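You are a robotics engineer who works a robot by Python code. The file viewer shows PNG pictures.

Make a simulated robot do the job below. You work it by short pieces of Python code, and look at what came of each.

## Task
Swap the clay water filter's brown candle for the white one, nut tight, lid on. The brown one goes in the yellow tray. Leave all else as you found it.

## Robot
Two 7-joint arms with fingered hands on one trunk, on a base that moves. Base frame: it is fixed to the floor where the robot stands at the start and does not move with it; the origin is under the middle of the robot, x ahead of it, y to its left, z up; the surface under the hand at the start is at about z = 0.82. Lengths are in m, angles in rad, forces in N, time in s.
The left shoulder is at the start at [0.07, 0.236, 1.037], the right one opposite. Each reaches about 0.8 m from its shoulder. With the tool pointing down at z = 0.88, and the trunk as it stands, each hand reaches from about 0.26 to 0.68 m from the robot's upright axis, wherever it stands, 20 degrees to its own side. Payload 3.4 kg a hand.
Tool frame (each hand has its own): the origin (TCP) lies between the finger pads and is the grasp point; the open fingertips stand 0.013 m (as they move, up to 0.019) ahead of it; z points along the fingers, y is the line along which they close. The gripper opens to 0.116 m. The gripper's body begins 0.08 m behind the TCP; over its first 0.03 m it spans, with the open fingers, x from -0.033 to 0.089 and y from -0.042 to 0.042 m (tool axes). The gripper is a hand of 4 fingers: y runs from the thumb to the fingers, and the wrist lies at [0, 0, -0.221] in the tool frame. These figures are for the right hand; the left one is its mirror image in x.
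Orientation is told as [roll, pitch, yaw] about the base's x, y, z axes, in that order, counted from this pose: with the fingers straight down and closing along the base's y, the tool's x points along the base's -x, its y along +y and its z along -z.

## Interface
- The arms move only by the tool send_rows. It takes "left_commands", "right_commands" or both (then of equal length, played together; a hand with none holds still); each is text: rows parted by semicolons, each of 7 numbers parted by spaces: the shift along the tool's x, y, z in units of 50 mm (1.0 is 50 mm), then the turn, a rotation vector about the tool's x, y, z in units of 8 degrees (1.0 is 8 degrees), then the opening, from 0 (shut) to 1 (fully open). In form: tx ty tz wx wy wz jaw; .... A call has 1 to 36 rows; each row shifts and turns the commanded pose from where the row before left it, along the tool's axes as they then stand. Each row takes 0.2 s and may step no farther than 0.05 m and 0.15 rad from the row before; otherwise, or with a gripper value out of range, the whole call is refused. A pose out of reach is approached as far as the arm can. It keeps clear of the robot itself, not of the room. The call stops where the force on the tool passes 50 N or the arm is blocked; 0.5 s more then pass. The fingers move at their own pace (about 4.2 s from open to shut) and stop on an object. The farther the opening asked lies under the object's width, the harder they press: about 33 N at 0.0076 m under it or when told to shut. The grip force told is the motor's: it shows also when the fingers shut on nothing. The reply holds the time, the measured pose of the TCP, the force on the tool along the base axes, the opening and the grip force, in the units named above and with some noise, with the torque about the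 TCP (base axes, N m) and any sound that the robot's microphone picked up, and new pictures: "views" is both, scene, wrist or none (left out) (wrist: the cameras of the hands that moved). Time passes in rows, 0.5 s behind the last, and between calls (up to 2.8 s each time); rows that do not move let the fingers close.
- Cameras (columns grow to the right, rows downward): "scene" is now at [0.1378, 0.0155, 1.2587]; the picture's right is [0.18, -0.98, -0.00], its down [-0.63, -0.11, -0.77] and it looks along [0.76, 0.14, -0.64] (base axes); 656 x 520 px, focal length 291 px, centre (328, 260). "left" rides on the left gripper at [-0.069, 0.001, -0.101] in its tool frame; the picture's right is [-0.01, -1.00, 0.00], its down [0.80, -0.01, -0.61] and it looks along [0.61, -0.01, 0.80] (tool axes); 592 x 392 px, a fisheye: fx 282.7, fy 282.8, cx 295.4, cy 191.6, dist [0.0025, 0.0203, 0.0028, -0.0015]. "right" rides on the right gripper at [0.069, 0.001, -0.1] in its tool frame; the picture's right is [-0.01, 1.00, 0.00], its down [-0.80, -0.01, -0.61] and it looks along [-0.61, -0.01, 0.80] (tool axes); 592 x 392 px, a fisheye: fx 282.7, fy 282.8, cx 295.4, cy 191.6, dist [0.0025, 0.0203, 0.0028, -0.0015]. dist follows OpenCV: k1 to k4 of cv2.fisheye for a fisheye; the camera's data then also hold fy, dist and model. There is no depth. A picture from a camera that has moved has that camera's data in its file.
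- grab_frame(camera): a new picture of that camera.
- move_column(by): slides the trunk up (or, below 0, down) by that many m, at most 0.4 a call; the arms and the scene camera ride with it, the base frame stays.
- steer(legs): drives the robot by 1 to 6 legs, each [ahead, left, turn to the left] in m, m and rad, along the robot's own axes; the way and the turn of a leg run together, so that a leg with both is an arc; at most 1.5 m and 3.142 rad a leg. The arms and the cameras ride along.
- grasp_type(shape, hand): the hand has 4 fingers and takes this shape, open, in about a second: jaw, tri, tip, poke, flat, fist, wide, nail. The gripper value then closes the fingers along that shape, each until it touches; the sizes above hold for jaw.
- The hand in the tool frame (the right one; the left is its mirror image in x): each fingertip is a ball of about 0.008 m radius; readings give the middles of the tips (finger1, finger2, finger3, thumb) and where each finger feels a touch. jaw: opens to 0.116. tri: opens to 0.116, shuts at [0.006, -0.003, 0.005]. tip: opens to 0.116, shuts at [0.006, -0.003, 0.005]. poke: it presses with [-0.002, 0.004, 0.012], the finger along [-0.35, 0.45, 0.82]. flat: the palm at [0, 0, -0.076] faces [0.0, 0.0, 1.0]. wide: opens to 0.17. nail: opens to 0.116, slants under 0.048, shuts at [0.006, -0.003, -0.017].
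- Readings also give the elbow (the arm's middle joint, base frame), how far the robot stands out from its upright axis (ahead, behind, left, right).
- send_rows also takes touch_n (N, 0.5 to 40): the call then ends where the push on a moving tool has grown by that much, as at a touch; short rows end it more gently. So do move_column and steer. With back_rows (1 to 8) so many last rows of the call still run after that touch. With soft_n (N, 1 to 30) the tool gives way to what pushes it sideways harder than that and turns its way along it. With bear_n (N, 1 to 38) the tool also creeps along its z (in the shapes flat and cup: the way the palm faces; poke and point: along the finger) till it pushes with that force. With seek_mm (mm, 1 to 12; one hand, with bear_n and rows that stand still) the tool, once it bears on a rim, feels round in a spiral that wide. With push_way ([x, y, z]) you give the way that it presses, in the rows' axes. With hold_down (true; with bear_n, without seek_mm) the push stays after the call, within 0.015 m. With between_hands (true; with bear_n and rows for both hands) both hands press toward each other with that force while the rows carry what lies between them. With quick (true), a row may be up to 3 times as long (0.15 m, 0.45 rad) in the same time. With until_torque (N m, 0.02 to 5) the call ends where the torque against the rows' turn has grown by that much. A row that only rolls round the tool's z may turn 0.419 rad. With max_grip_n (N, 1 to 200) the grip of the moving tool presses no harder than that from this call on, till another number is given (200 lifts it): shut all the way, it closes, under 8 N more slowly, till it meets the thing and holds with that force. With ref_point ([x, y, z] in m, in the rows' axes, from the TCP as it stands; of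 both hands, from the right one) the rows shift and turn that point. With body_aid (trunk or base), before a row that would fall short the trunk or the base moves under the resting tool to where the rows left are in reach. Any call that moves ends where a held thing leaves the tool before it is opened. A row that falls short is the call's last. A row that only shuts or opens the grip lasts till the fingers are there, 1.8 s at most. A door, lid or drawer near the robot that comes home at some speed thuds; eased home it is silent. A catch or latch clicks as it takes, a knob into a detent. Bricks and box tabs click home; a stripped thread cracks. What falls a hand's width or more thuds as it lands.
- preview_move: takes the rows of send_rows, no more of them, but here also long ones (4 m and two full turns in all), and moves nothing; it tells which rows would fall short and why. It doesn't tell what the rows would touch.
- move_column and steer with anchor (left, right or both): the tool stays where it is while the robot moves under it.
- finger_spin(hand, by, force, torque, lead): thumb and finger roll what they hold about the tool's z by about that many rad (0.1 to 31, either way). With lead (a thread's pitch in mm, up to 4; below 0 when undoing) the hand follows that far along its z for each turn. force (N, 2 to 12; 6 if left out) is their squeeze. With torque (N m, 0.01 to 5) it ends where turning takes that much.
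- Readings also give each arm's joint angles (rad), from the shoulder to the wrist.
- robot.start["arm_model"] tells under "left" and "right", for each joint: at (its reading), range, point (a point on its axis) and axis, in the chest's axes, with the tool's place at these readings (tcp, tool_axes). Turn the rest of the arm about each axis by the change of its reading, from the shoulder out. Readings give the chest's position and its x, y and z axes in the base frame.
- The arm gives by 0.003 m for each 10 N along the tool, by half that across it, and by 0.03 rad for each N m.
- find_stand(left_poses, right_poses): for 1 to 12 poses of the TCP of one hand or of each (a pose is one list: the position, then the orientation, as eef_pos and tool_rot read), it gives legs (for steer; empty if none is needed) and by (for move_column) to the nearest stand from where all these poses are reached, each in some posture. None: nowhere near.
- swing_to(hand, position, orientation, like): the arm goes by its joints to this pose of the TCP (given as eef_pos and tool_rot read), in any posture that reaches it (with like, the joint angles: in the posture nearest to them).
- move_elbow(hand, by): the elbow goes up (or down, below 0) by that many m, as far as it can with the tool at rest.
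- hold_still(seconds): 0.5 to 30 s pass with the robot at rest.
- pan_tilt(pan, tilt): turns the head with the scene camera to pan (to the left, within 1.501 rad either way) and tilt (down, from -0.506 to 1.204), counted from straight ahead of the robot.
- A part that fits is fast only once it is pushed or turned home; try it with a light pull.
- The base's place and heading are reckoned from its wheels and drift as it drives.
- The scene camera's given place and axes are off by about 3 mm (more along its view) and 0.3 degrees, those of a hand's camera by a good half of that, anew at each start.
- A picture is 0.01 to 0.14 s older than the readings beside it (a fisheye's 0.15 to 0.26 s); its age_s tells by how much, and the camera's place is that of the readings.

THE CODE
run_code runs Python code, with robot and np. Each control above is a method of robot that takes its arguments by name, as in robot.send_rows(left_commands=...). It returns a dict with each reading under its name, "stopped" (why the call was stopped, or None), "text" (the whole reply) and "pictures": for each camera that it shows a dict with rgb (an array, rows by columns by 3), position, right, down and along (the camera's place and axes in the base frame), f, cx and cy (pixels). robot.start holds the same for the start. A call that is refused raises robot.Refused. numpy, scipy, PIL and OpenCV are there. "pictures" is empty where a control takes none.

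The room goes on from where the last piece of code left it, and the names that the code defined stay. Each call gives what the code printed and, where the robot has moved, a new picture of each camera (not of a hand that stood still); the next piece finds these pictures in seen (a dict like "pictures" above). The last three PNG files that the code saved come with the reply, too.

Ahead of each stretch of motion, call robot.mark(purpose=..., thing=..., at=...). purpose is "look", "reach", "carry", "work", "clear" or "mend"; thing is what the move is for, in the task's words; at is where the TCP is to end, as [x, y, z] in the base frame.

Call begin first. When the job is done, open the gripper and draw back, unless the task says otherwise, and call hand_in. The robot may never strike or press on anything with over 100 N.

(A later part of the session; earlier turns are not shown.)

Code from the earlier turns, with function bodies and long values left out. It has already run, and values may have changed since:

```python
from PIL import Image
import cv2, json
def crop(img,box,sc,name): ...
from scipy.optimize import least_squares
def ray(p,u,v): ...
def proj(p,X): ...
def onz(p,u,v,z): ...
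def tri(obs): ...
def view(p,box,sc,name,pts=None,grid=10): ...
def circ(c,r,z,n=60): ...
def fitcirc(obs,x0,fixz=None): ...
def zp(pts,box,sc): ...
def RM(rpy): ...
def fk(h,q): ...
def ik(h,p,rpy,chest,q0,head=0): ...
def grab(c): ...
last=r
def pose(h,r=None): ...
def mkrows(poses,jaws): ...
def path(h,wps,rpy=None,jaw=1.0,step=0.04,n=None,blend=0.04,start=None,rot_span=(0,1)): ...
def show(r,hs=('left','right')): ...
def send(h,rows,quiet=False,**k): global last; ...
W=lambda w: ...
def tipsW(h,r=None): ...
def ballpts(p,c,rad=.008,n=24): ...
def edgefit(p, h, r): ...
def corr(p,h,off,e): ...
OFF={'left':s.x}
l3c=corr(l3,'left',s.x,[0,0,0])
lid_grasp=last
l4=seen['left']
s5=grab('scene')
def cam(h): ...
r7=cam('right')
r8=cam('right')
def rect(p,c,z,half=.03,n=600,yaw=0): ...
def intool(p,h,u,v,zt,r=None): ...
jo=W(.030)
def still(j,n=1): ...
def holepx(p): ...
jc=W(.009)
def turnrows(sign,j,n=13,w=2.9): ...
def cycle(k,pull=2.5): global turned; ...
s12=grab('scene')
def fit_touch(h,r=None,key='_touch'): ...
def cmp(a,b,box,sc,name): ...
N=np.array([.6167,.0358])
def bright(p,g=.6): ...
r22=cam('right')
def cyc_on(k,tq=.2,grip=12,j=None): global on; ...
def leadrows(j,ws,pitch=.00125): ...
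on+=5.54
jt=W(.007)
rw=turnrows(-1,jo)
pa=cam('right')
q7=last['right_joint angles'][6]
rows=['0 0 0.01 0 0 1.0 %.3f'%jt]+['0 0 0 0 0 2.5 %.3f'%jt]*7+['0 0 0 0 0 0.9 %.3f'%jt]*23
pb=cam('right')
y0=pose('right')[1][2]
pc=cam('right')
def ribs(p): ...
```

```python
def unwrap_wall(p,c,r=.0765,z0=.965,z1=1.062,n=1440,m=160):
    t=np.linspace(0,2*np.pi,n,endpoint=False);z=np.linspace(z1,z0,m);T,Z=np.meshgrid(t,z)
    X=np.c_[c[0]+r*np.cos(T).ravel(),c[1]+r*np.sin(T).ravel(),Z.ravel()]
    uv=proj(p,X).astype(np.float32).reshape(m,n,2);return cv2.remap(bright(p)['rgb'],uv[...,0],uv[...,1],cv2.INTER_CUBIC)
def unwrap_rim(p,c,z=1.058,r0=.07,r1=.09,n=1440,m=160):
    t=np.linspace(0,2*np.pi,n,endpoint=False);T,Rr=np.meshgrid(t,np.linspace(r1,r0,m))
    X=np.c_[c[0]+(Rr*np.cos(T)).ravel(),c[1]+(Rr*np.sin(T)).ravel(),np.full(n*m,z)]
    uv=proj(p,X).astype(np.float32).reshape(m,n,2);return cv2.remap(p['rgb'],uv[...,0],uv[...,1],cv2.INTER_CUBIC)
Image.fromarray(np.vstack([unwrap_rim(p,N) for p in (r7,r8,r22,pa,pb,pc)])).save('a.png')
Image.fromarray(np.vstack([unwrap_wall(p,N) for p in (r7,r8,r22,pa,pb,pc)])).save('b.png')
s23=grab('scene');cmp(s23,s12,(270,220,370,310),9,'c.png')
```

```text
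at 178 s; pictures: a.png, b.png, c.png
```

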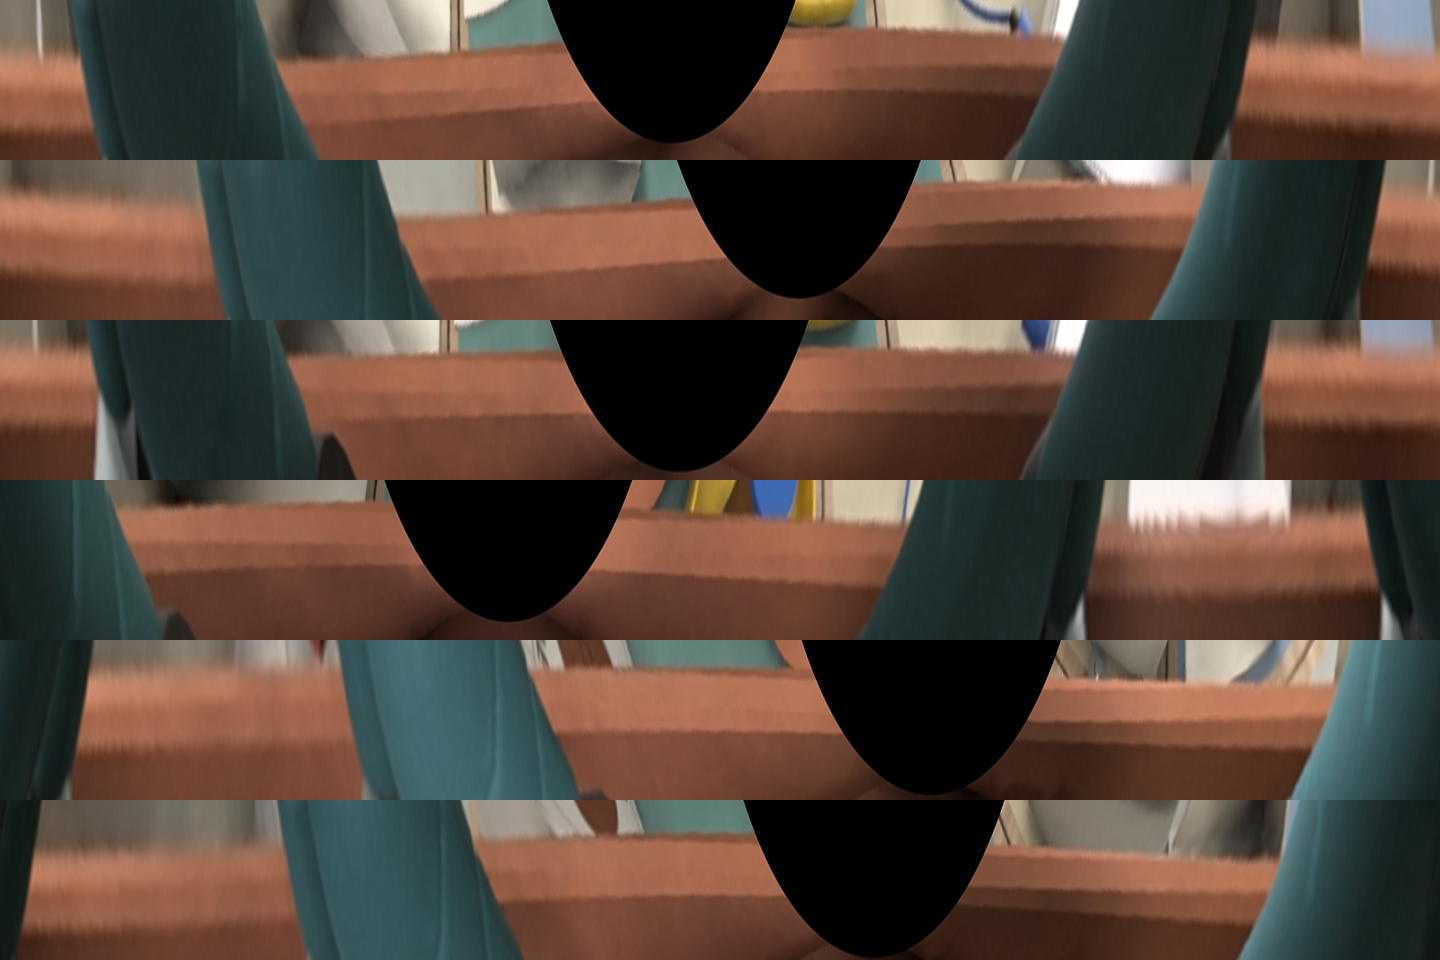

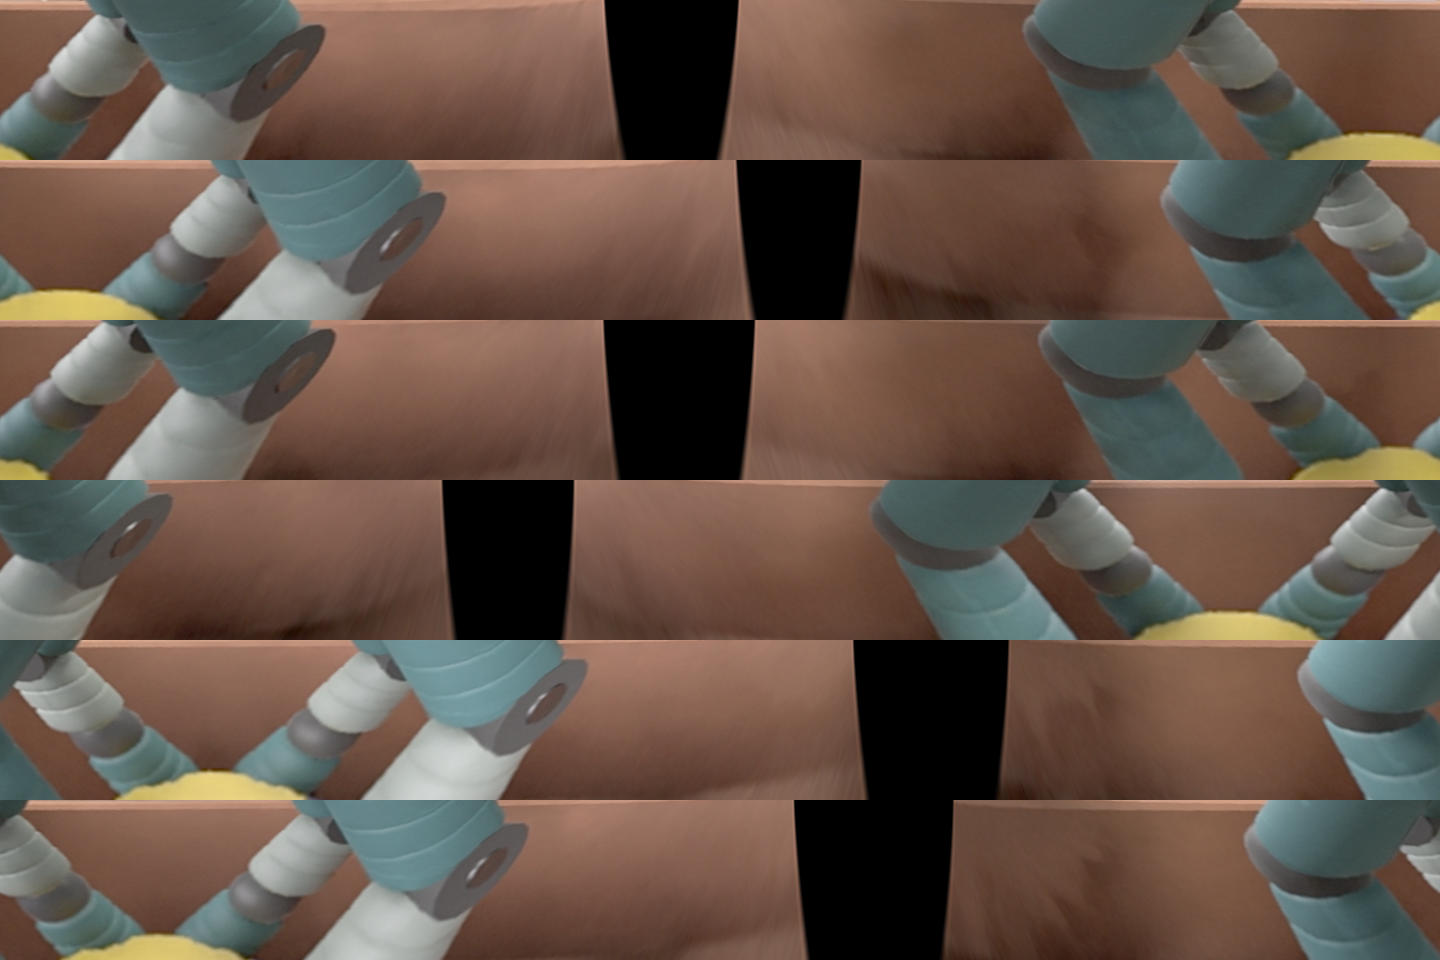

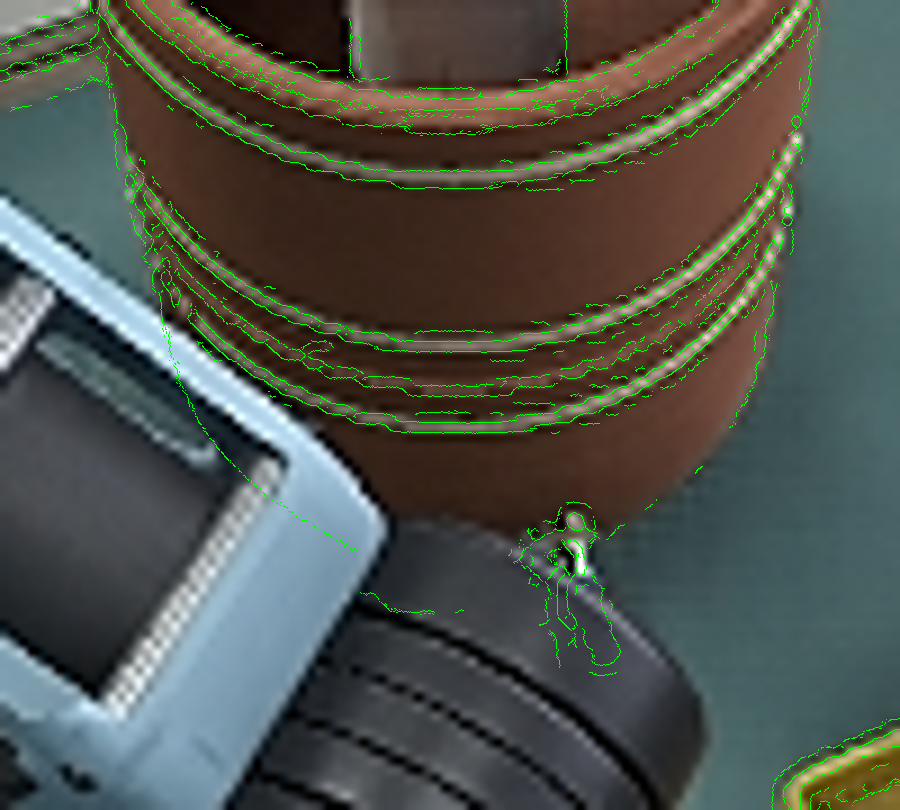

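```python
y0=pose('right')[1][2]
send('right','; '.join(['0 0 0 0 0 0.2 %.3f'%jt]*2))
print('turned',y0-pose('right')[1][2])
pd=cam('right');view(pd,(230,110,360,240),7,'c1.png')
Image.fromarray(np.hstack([ribs(pb),ribs(pc),ribs(pd)])).save('a.png')
```

```text
t 179.2 stopped: None
right [0.6157, 0.0361, 1.044] [0.002, 0.0, 0.641] F [-1.1, 1.3, 0.1] T [0.03, -0.07, 0.42] w 0.0116 gf 17.6 q [1.497, 0.136, -1.553, 1.251, -1.644, 1.553, 2.046]
  tips [[0.0191, 0.0082, 0.0035], [-0.0202, 0.01, 0.0037], [-0.0193, -0.0107, 0.0027], [0.0201, -0.0088, 0.0025]]
  > right_touch: [[0.0152, 0.0059, 0.002], [-0.0142, 0.008, 0.0031], [-0.0154, -0.0078, 0.0038], [0.016, -0.0061, 0.0019]]
  > right joints allow a turn about the tool's z of: [0.873, -5.061]
turned 0.04799999999999993
at 179 s; pictures: scene, c1.png, a.png
```

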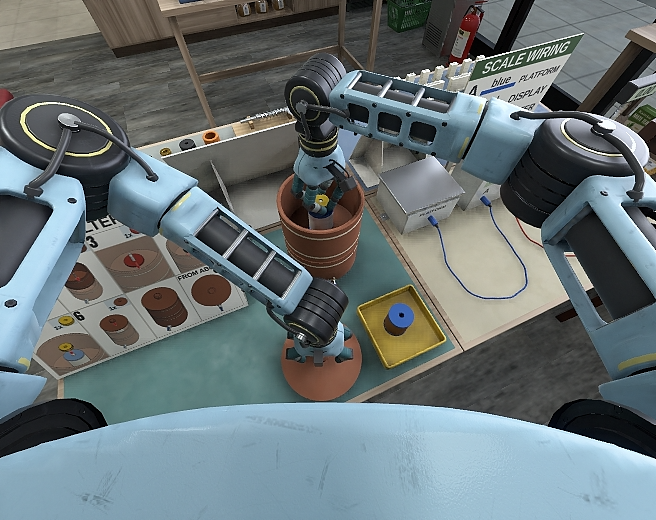

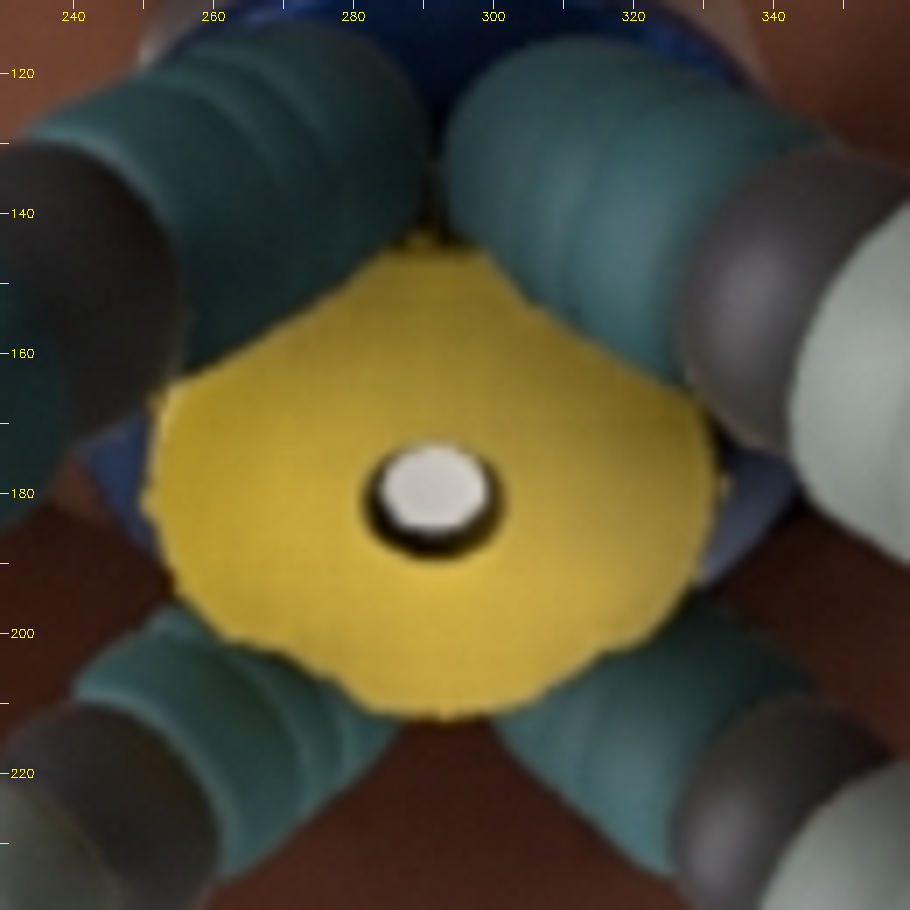

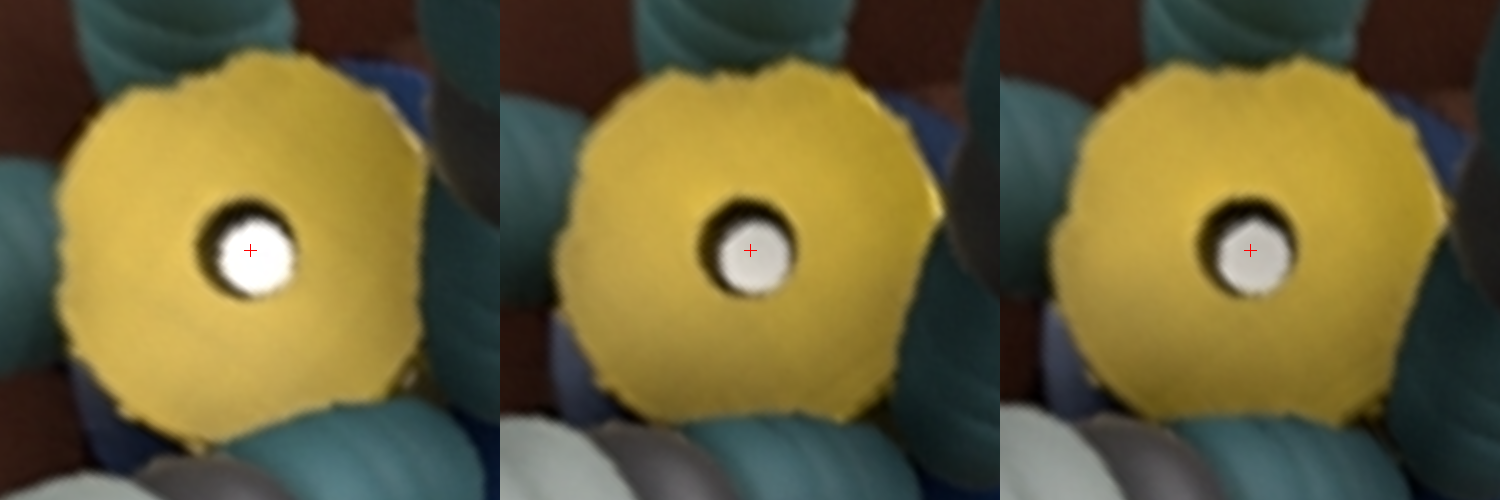

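```python
RP=np.array([.55,-.22,1.16])
robot.mark(purpose="clear",thing="nut",at=list(RP))
p,e=pose('right');j4=W(.04)
rows=still(j4)[0]+'; '+path('right',[[p[0],p[1],1.125],RP],[0,0,.5],j4,step=.04,blend=.035)
pv=robot.preview_move(right_commands=rows)['text'];print(pv)
send('right',rows)
s24=grab('scene');l24=cam('left')
cmp(s24,s5,(295,180,345,235),14,'a.png')
view(l24,(200,40,400,220),5,'b.png')
print(onz(l3c,300.5,141.5,1.105),onz(l24,297.3,146.5,.869),pose('left'))
```

```text
every row is in reach
right fingertips at the last pose, as now bent (base frame): [[0.527, -0.221, 1.157], [0.56, -0.201, 1.157], [0.569, -0.219, 1.157], [0.534, -0.236, 1.158]]
t 183.7 stopped: None
right [0.5476, -0.2188, 1.1601] [0.003, 0.005, 0.486] F [0.0, 0.7, -0.2] T [-0.02, 0.0, -0.03] w 0.041 gf 0.0 q [1.62, 1.026, -1.349, 1.934, -1.45, 1.81, 2.009]
  tips [[0.0193, 0.0284, 0.0048], [-0.0198, 0.0286, 0.0039], [-0.0188, -0.028, 0.0039], [0.0188, -0.0272, 0.0035]]
  > right joints allow a turn about the tool's z of: [0.873, -4.887]
[0.61564063 0.03591998 1.105     ] [0.35740657 0.03423395 0.869     ] (array([0.3613, 0.0347, 0.9041]), array([0.   , 0.   , 0.002]))
at 184 s; pictures: scene, right, a.png, b.png
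```

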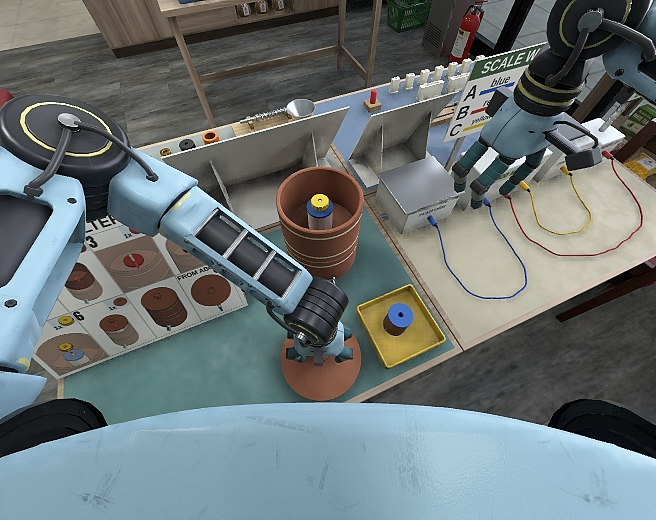

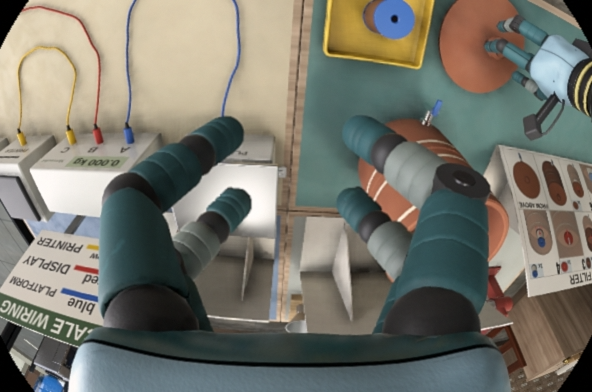

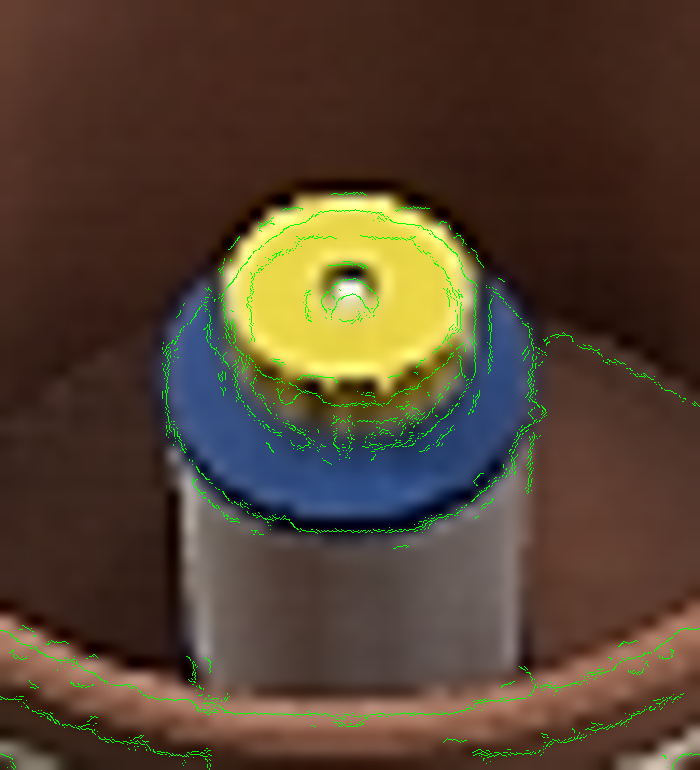

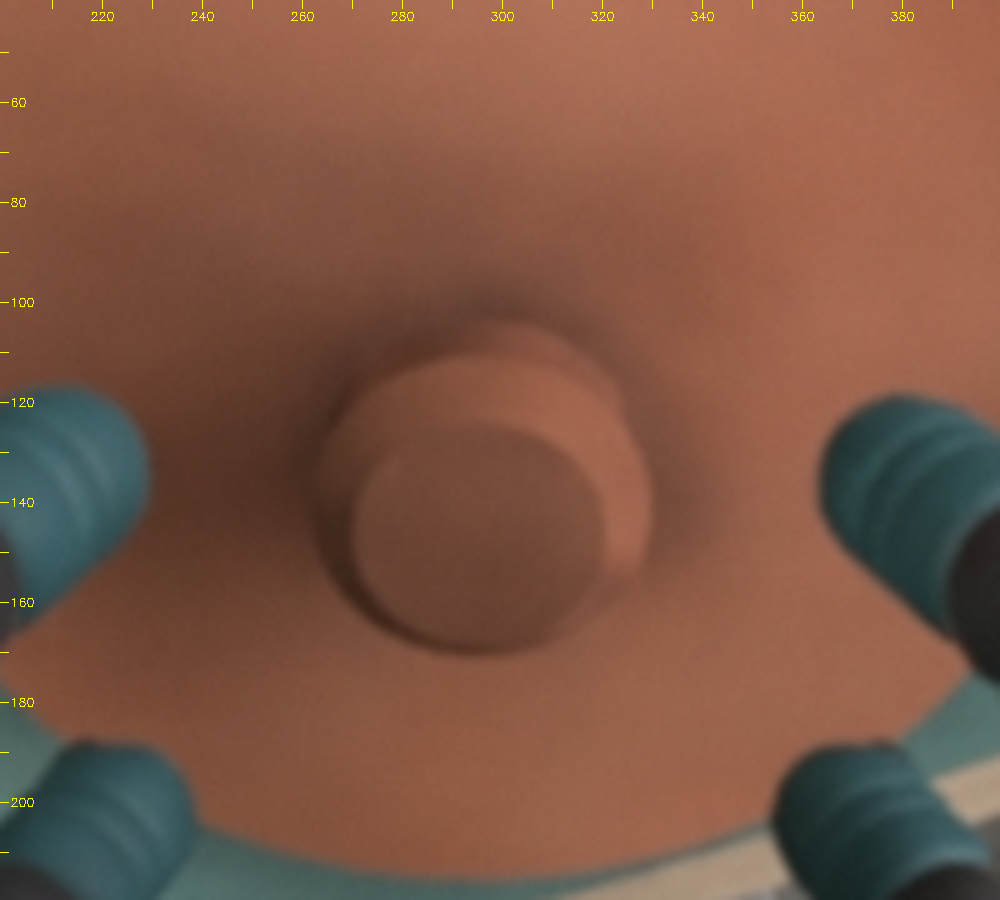

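```python
robot.mark(purpose="reach",thing="filter lid",at=[.360,.035,.860])
jl=W(.004)
send('left',path('left',[[.360,.035,.860]],[0,0,0],W(.045),step=.015)+'; '+'; '.join(still(jl,2)),max_grip_n=20)
print(fit_touch('left'))
l25=cam('left');cmp(l25,l4,(120,0,480,280),3,'a.png')
if len(last.get('left_touch',[]))==4 and np.abs(fit_touch('left')[:2]).max()<.0035:
    robot.mark(purpose="carry",thing="filter lid",at=[.6175,.036,1.094])
    p,e=pose('left')
    rows='0 0 -0.1 0 0 0 %.3f; '%jl+path('left',[[p[0],p[1],1.0],[.39,.035,1.135],[.6175,.036,1.135],[.6175,.036,1.112]],[0,0,0],jl,step=.028,blend=.06,start=(p+[0,0,.005],e))
    pv=robot.preview_move(left_commands=rows)['text'];print(pv)
    send('left',rows);print(fit_touch('left'))
    l26=cam('left');cmp(l26,l4,(120,0,480,280),3,'b.png')
    s26=grab('scene');view(s26,(265,145,375,260),8,'c.png',None,5)
```

```text
t 188.0 stopped: None
left [0.3614, 0.0363, 0.8596] [0.002, 0.001, 0.002] F [-0.4, 0.0, -0.2] T [0.03, -0.03, 0.02] w 0.0113 gf 14.6 q [1.506, 0.119, -2.26, 2.033, -1.993, 0.997, 0.494]
  tips [[-0.0188, 0.007, 0.003], [0.0189, 0.0079, 0.0019], [0.0194, -0.0103, 0.0036], [-0.0189, -0.0098, 0.0014]]
  > left_mean force: [0.11, -0.02, -0.04]
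  > left_touch: [[-0.0155, 0.0094, -0.0039], [0.0139, 0.0088, -0.0046], [0.0149, -0.0101, -0.0041], [-0.0154, -0.0118, -0.0035]]
  > right_mean force: [0.1, 0.2, -0.35]
  > left joints allow a turn about the tool's z of: [3.665, -3.316]
[-0.0009 -0.0013  0.018 ]
every row is in reach
left fingertips at the last pose, as now bent (base frame): [[0.635, 0.042, 1.11], [0.597, 0.042, 1.111], [0.597, 0.024, 1.11], [0.635, 0.024, 1.111]]
t 193.4 stopped: None
left [0.6171, 0.0333, 1.1117] [0.0, 0.001, 0.002] F [0.1, 0.0, -5.9] T [0.0, 0.04, -0.02] w 0.0114 gf 20.5 q [1.817, 0.223, -1.773, 1.344, -1.306, 1.485, -0.483]
  tips [[-0.0185, 0.0054, 0.0009], [0.0192, 0.0056, 0.0004], [0.019, -0.0072, 0.0017], [-0.0191, -0.008, 0.001]]
  > left_touch: [[-0.0166, 0.0062, -0.006], [0.0149, 0.0076, -0.0062], [0.0151, -0.007, -0.0052], [-0.0162, -0.0084, -0.005]]
  > left joints allow a turn about the tool's z of: [2.443, -3.84]
[-0.0007 -0.0003  0.0173]
at 193 s; pictures: scene, left, a.png, b.png, c.png
```

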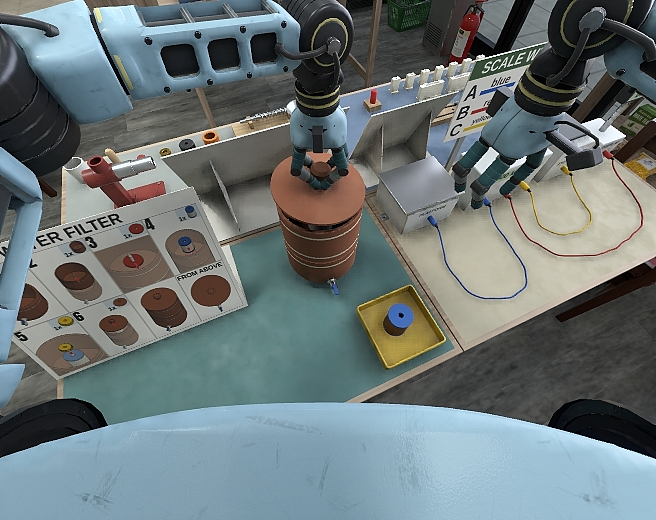

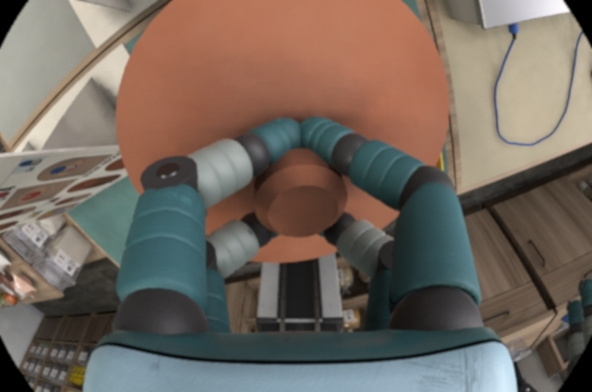

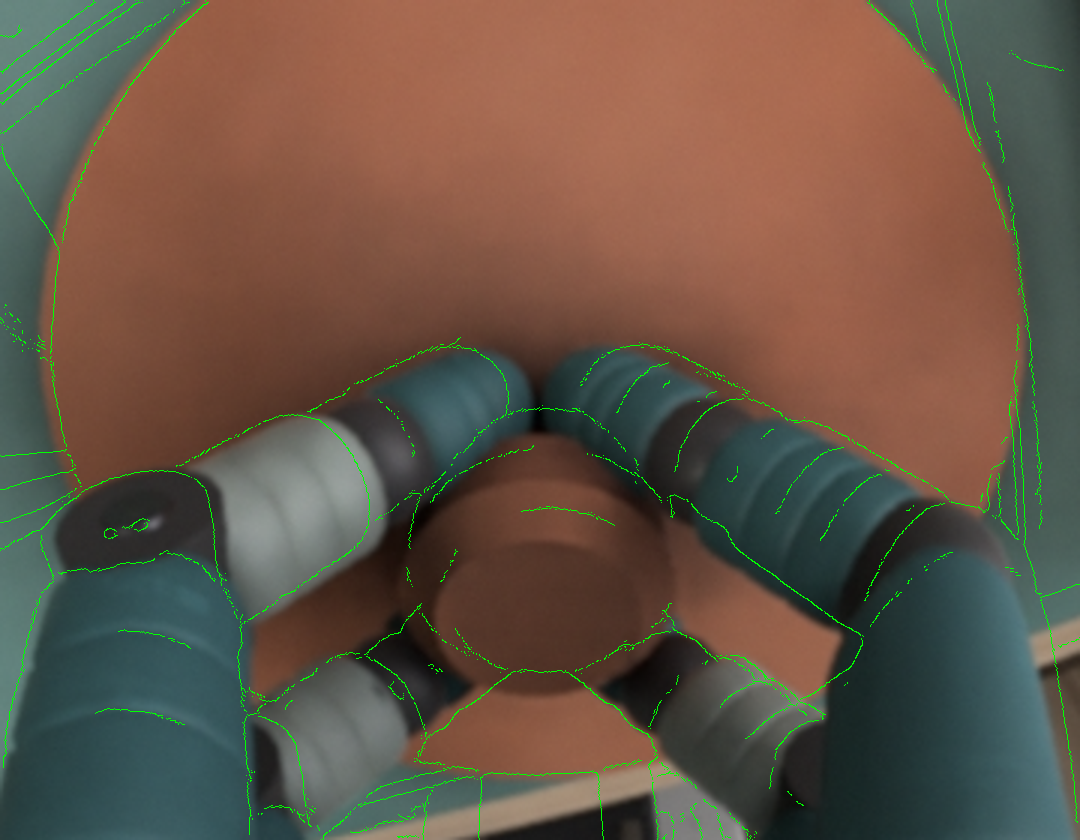

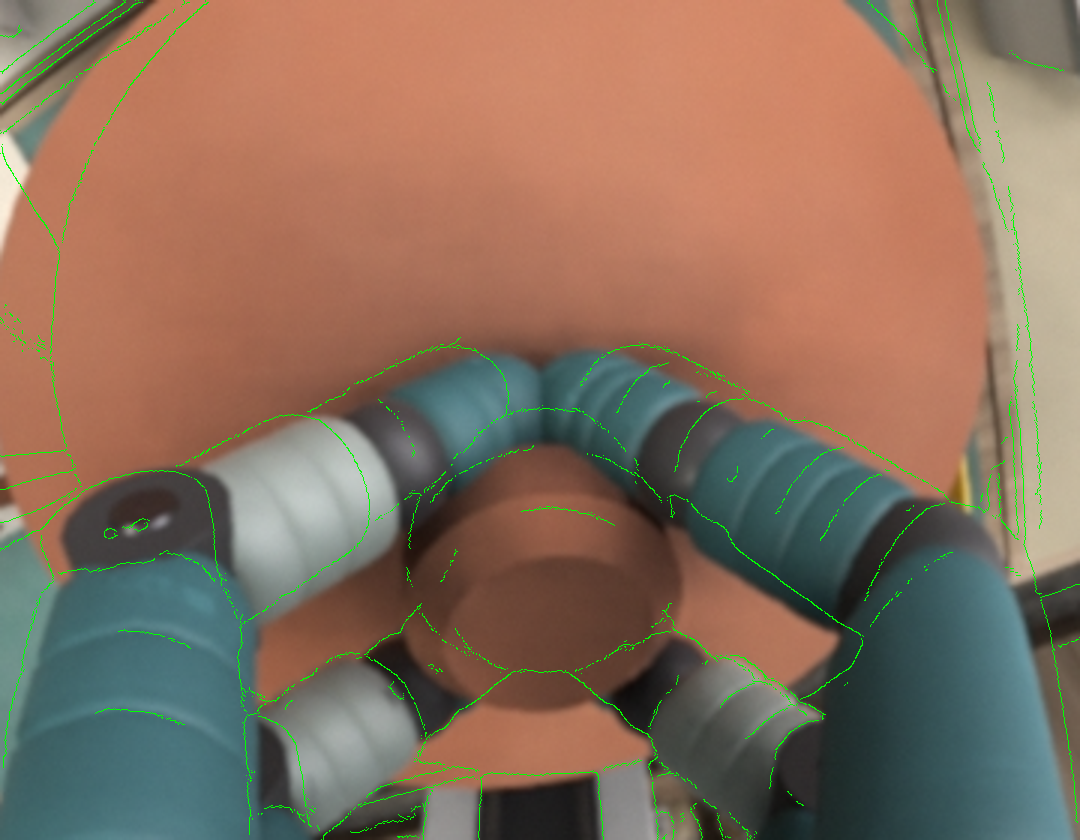

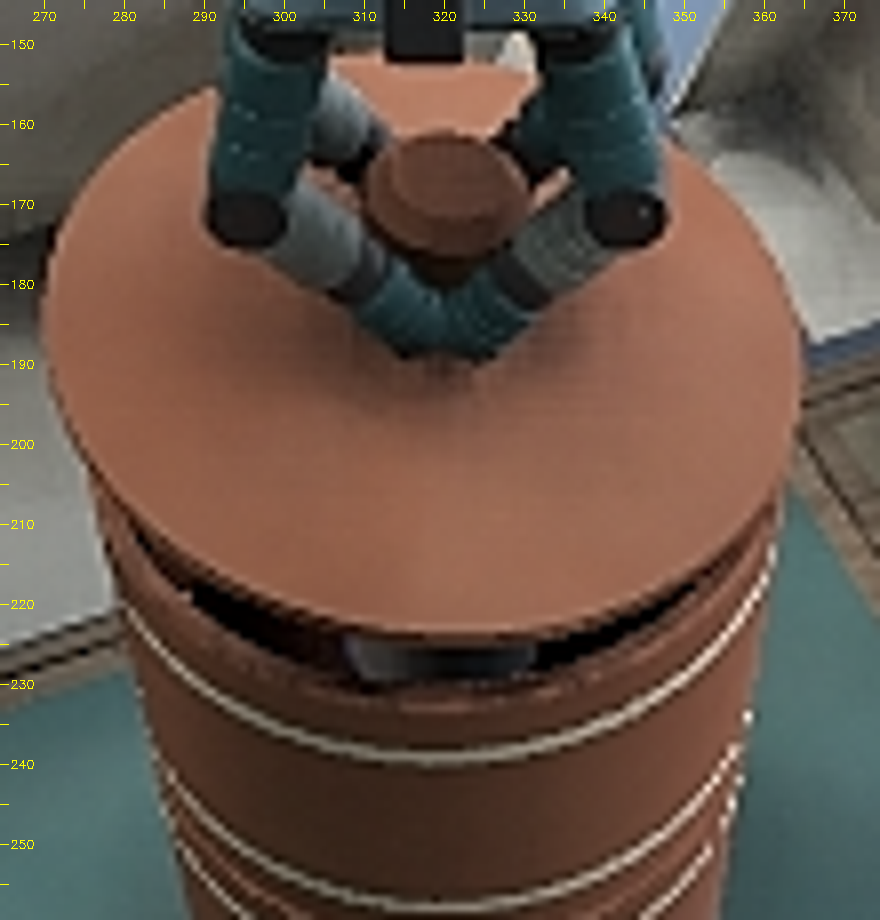

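```python
def lidedge(p):
    im=cv2.GaussianBlur(p['rgb'],(0,0),.8).astype(float)
    m=((im[...,0]>1.32*im[...,1])&(im[...,0]>1.5*im[...,2])&(im[...,0]>60)).astype(np.uint8)
    cs,_=cv2.findContours(m,cv2.RETR_LIST,cv2.CHAIN_APPROX_NONE)
    P=np.vstack([c[:,0] for c in cs if len(c)>80]).astype(float)
    a=(P[:,1]>2)&(P[:,1]<150)&((P[:,0]<200)&(P[:,0]>100)|(P[:,0]>400)&(P[:,0]<480))&~((P[:,1]>100)&(P[:,0]>150)&(P[:,0]<440))
    b=(P[:,1]>250)&(P[:,1]<270)&(P[:,0]>268)&(P[:,0]<330)
    return P[a|b]
def lidfit(p,r,rad=.0874):
    P,e=pose('left',r);E=lidedge(p);rays=[ray(p,*q) for q in E];o=rays[0][0];D=np.array([d for _,d in rays])
    def f(x):
        n=np.array([x[3],x[4],1]);X=o+D*(((x[:3]-o)@n)/(D@n))[:,None];return (np.linalg.norm(X-x[:3],axis=1)-rad)*1000
    s=least_squares(f,[P[0],P[1],P[2]-.03,0,0],loss='soft_l1',f_scale=.5);return s.x,np.median(abs(s.fun)),s.x[:3]-P
l4c=corr(l4,'left',OFF['left'],[0,0,0])
f4=lidfit(l4c,lid_grasp);f26=lidfit(l26,last)
np.set_printoptions(precision=4,suppress=True)
print(f4);print(f26)
print(lidfit(l25,{'left_eef_pos':[0.3614,0.0363,0.8596],'left_tool_rot':[0,0,0]}))
r26=cam('right');view(r26,(340,100,560,300),4,'a.png')
```

```text
(array([ 0.6164,  0.0346,  1.0654,  0.0243, -0.0202]), np.float64(0.21805598924898306), array([ 0.0015, -0.0004, -0.0296]))
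(array([ 0.619 ,  0.0367,  1.0916, -0.0091, -0.1247]), np.float64(0.3148528266638112), array([ 0.0019,  0.0034, -0.0201]))
(array([ 0.3625,  0.0339,  0.8343, -0.0141, -0.006 ]), np.float64(0.12995111117053426), array([ 0.0011, -0.0024, -0.0253]))
at 193 s; pictures: a.png
```

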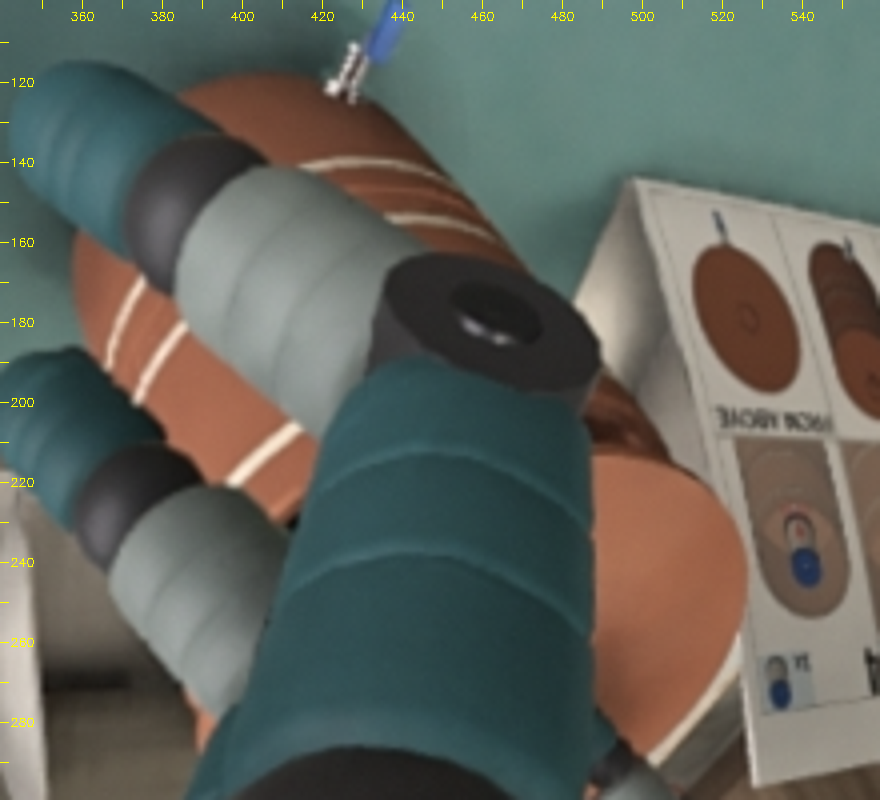

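```python
send('left',path('left',[[.6160,.0346,1.102]],[-.115,0,0],jl,n=4))
l27=cam('left');f=lidfit(l27,last);print(f)
p,e=pose('left');R=RM(e)
cor=np.clip(np.array([.6177,.0357])-f[0][:2],-.003,.003)*.7
if abs(f[0][4])<.05:
    rows=['%.4f %.4f %.4f 0 0 0 %.3f'%(*(R.T@np.array([*(cor if i==0 else [0,0]),-.003])/.05),jl) for i in range(9)]
    send('left','; '.join(rows),touch_n=8)
    l28=cam('left');print(lidfit(l28,last))
    s28=grab('scene');view(s28,(265,145,375,260),8,'c.png',circ([.6146,.0367],.0874,1.0629),5)
```

```text
t 194.6 stopped: None
left [0.6156, 0.0357, 1.1025] [-0.116, 0.001, -0.006] F [-0.1, -0.2, -6.5] T [-0.01, 0.03, 0.01] w 0.0114 gf 19.8 q [1.778, 0.323, -1.747, 1.433, -1.309, 1.386, -0.497]
  tips [[-0.0185, 0.0054, 0.0009], [0.0192, 0.0056, 0.0004], [0.019, -0.0072, 0.0017], [-0.0191, -0.008, 0.001]]
  > left_touch: [[-0.015, 0.0068, -0.0055], [0.0145, 0.007, -0.0058], [0.0153, -0.0086, -0.0049], [-0.0155, -0.009, -0.0057]]
  > left joints allow a turn about the tool's z of: [2.443, -3.84]
(array([ 0.6169,  0.0342,  1.081 , -0.0076, -0.0276]), np.float64(0.17156038330236323), array([ 0.0013, -0.0015, -0.0215]))
t 196.9 stopped: stopped in row 9 (left hand): the force on the tool changed by as much as was asked; the commanded pose now lies on the row's line, as far along as the tool got
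left [0.616, 0.0364, 1.0837] [-0.118, -0.001, -0.004] F [0.4, 0.5, -4.5] T [-0.06, -0.01, 0.0] w 0.0114 gf 19.5 q [1.744, 0.323, -1.763, 1.433, -1.335, 1.353, -0.501]
  tips [[-0.0185, 0.0054, 0.0009], [0.0187, 0.0048, -0.0002], [0.019, -0.0072, 0.0017], [-0.0191, -0.008, 0.001]]
  > left_touch: [[-0.0161, 0.0068, -0.0055], [0.0164, 0.006, -0.0058], [0.0159, -0.0081, -0.0039], [-0.0161, -0.0091, -0.0026]]
  > left joints allow a turn about the tool's z of: [2.443, -3.84]
  > stopped in row 9 (left hand): the force on the tool changed by as much as was asked; the commanded pose now lies on the row's line, as far along as the tool got
(array([ 0.6189,  0.0354,  1.0621,  0.0147, -0.0216]), np.float64(0.1705968898140231), array([ 0.0029, -0.001 , -0.0216]))
at 197 s; pictures: scene, left, c.png
```

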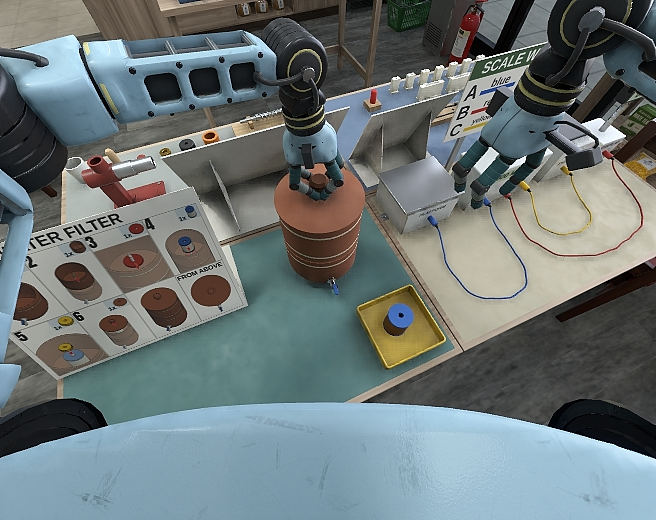

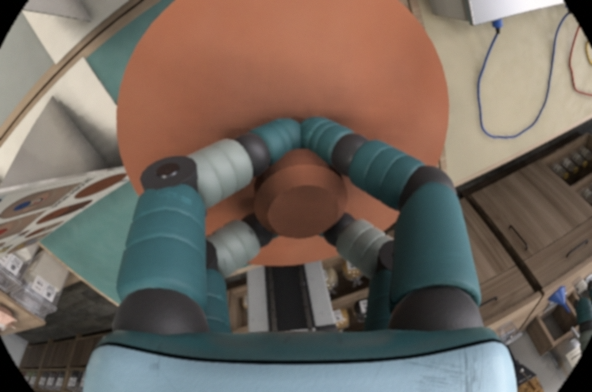

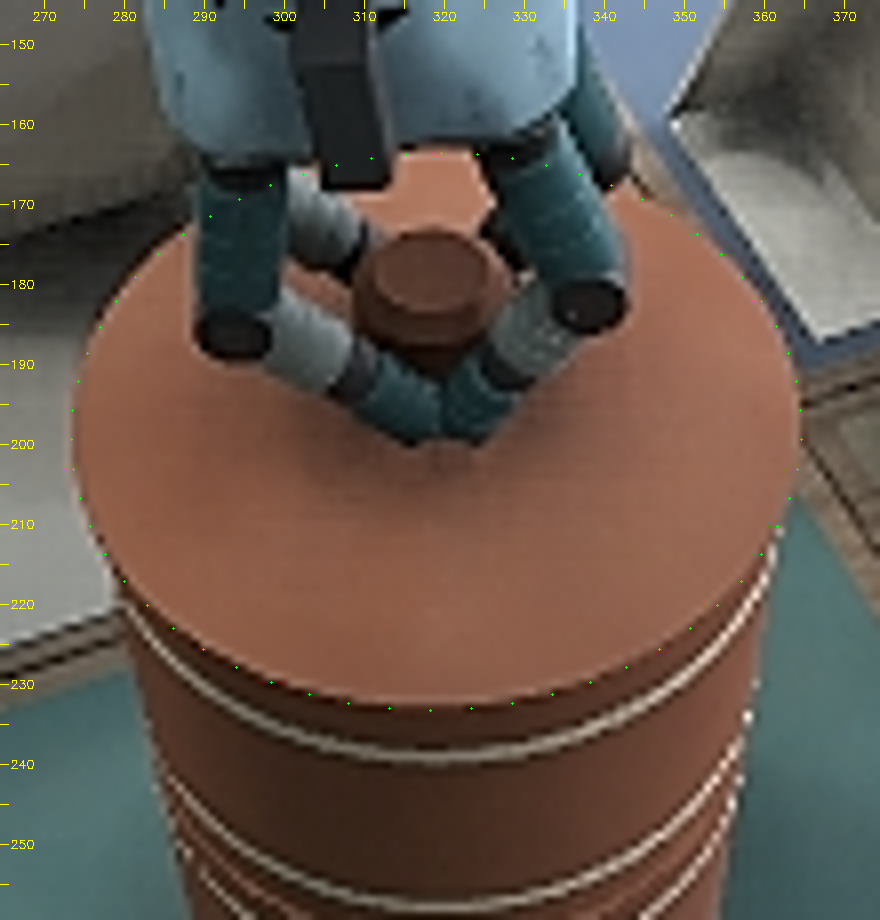

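```python
LP=np.array([.50,.21,1.16])
robot.mark(purpose="clear",thing="filter lid",at=list(LP))
p,e=pose('left')
p1=np.array([.617,.036,1.091])
rows=still(W(.024))[0]+'; '+path('left',[p1],[-.04,0,0],W(.05),n=4)+'; '+path('left',[[.617,.036,1.15],LP],[0,0,0],W(.06),step=.035,blend=.025,start=(p1,np.array([-.04,0,0])))
pv=robot.preview_move(left_commands=rows)['text'];print(pv)
send('left',rows)
s29=grab('scene');l29=cam('left')
view(s29,(265,155,375,300),8,'a.png',circ([.6146,.0367],.0874,1.0629),5)
view(l29,(330,0,592,200),4,'b.png',circ([.6165,.036],.0874,1.0629))
view(s29,(230,260,470,410),4,'c.png')
```

```text
every row is in reach
left fingertips at the last pose, as now bent (base frame): [[0.519, 0.215, 1.159], [0.481, 0.215, 1.16], [0.481, 0.203, 1.158], [0.519, 0.202, 1.159]]
t 201.2 stopped: None
left [0.4995, 0.2103, 1.1589] [0.002, -0.002, -0.003] F [0.0, 0.9, -0.8] T [0.0, -0.03, 0.0] w 0.0599 gf 0.1 q [1.99, 0.997, -1.728, 2.128, -1.281, 1.62, -0.454]
  tips [[-0.0184, 0.0374, 0.0049], [0.0189, 0.0379, 0.0051], [0.0188, -0.0377, 0.0049], [-0.0175, -0.0379, 0.005]]
  > left joints allow a turn about the tool's z of: [2.443, -3.491]
at 201 s; pictures: scene, left, a.png, b.png, c.png
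```

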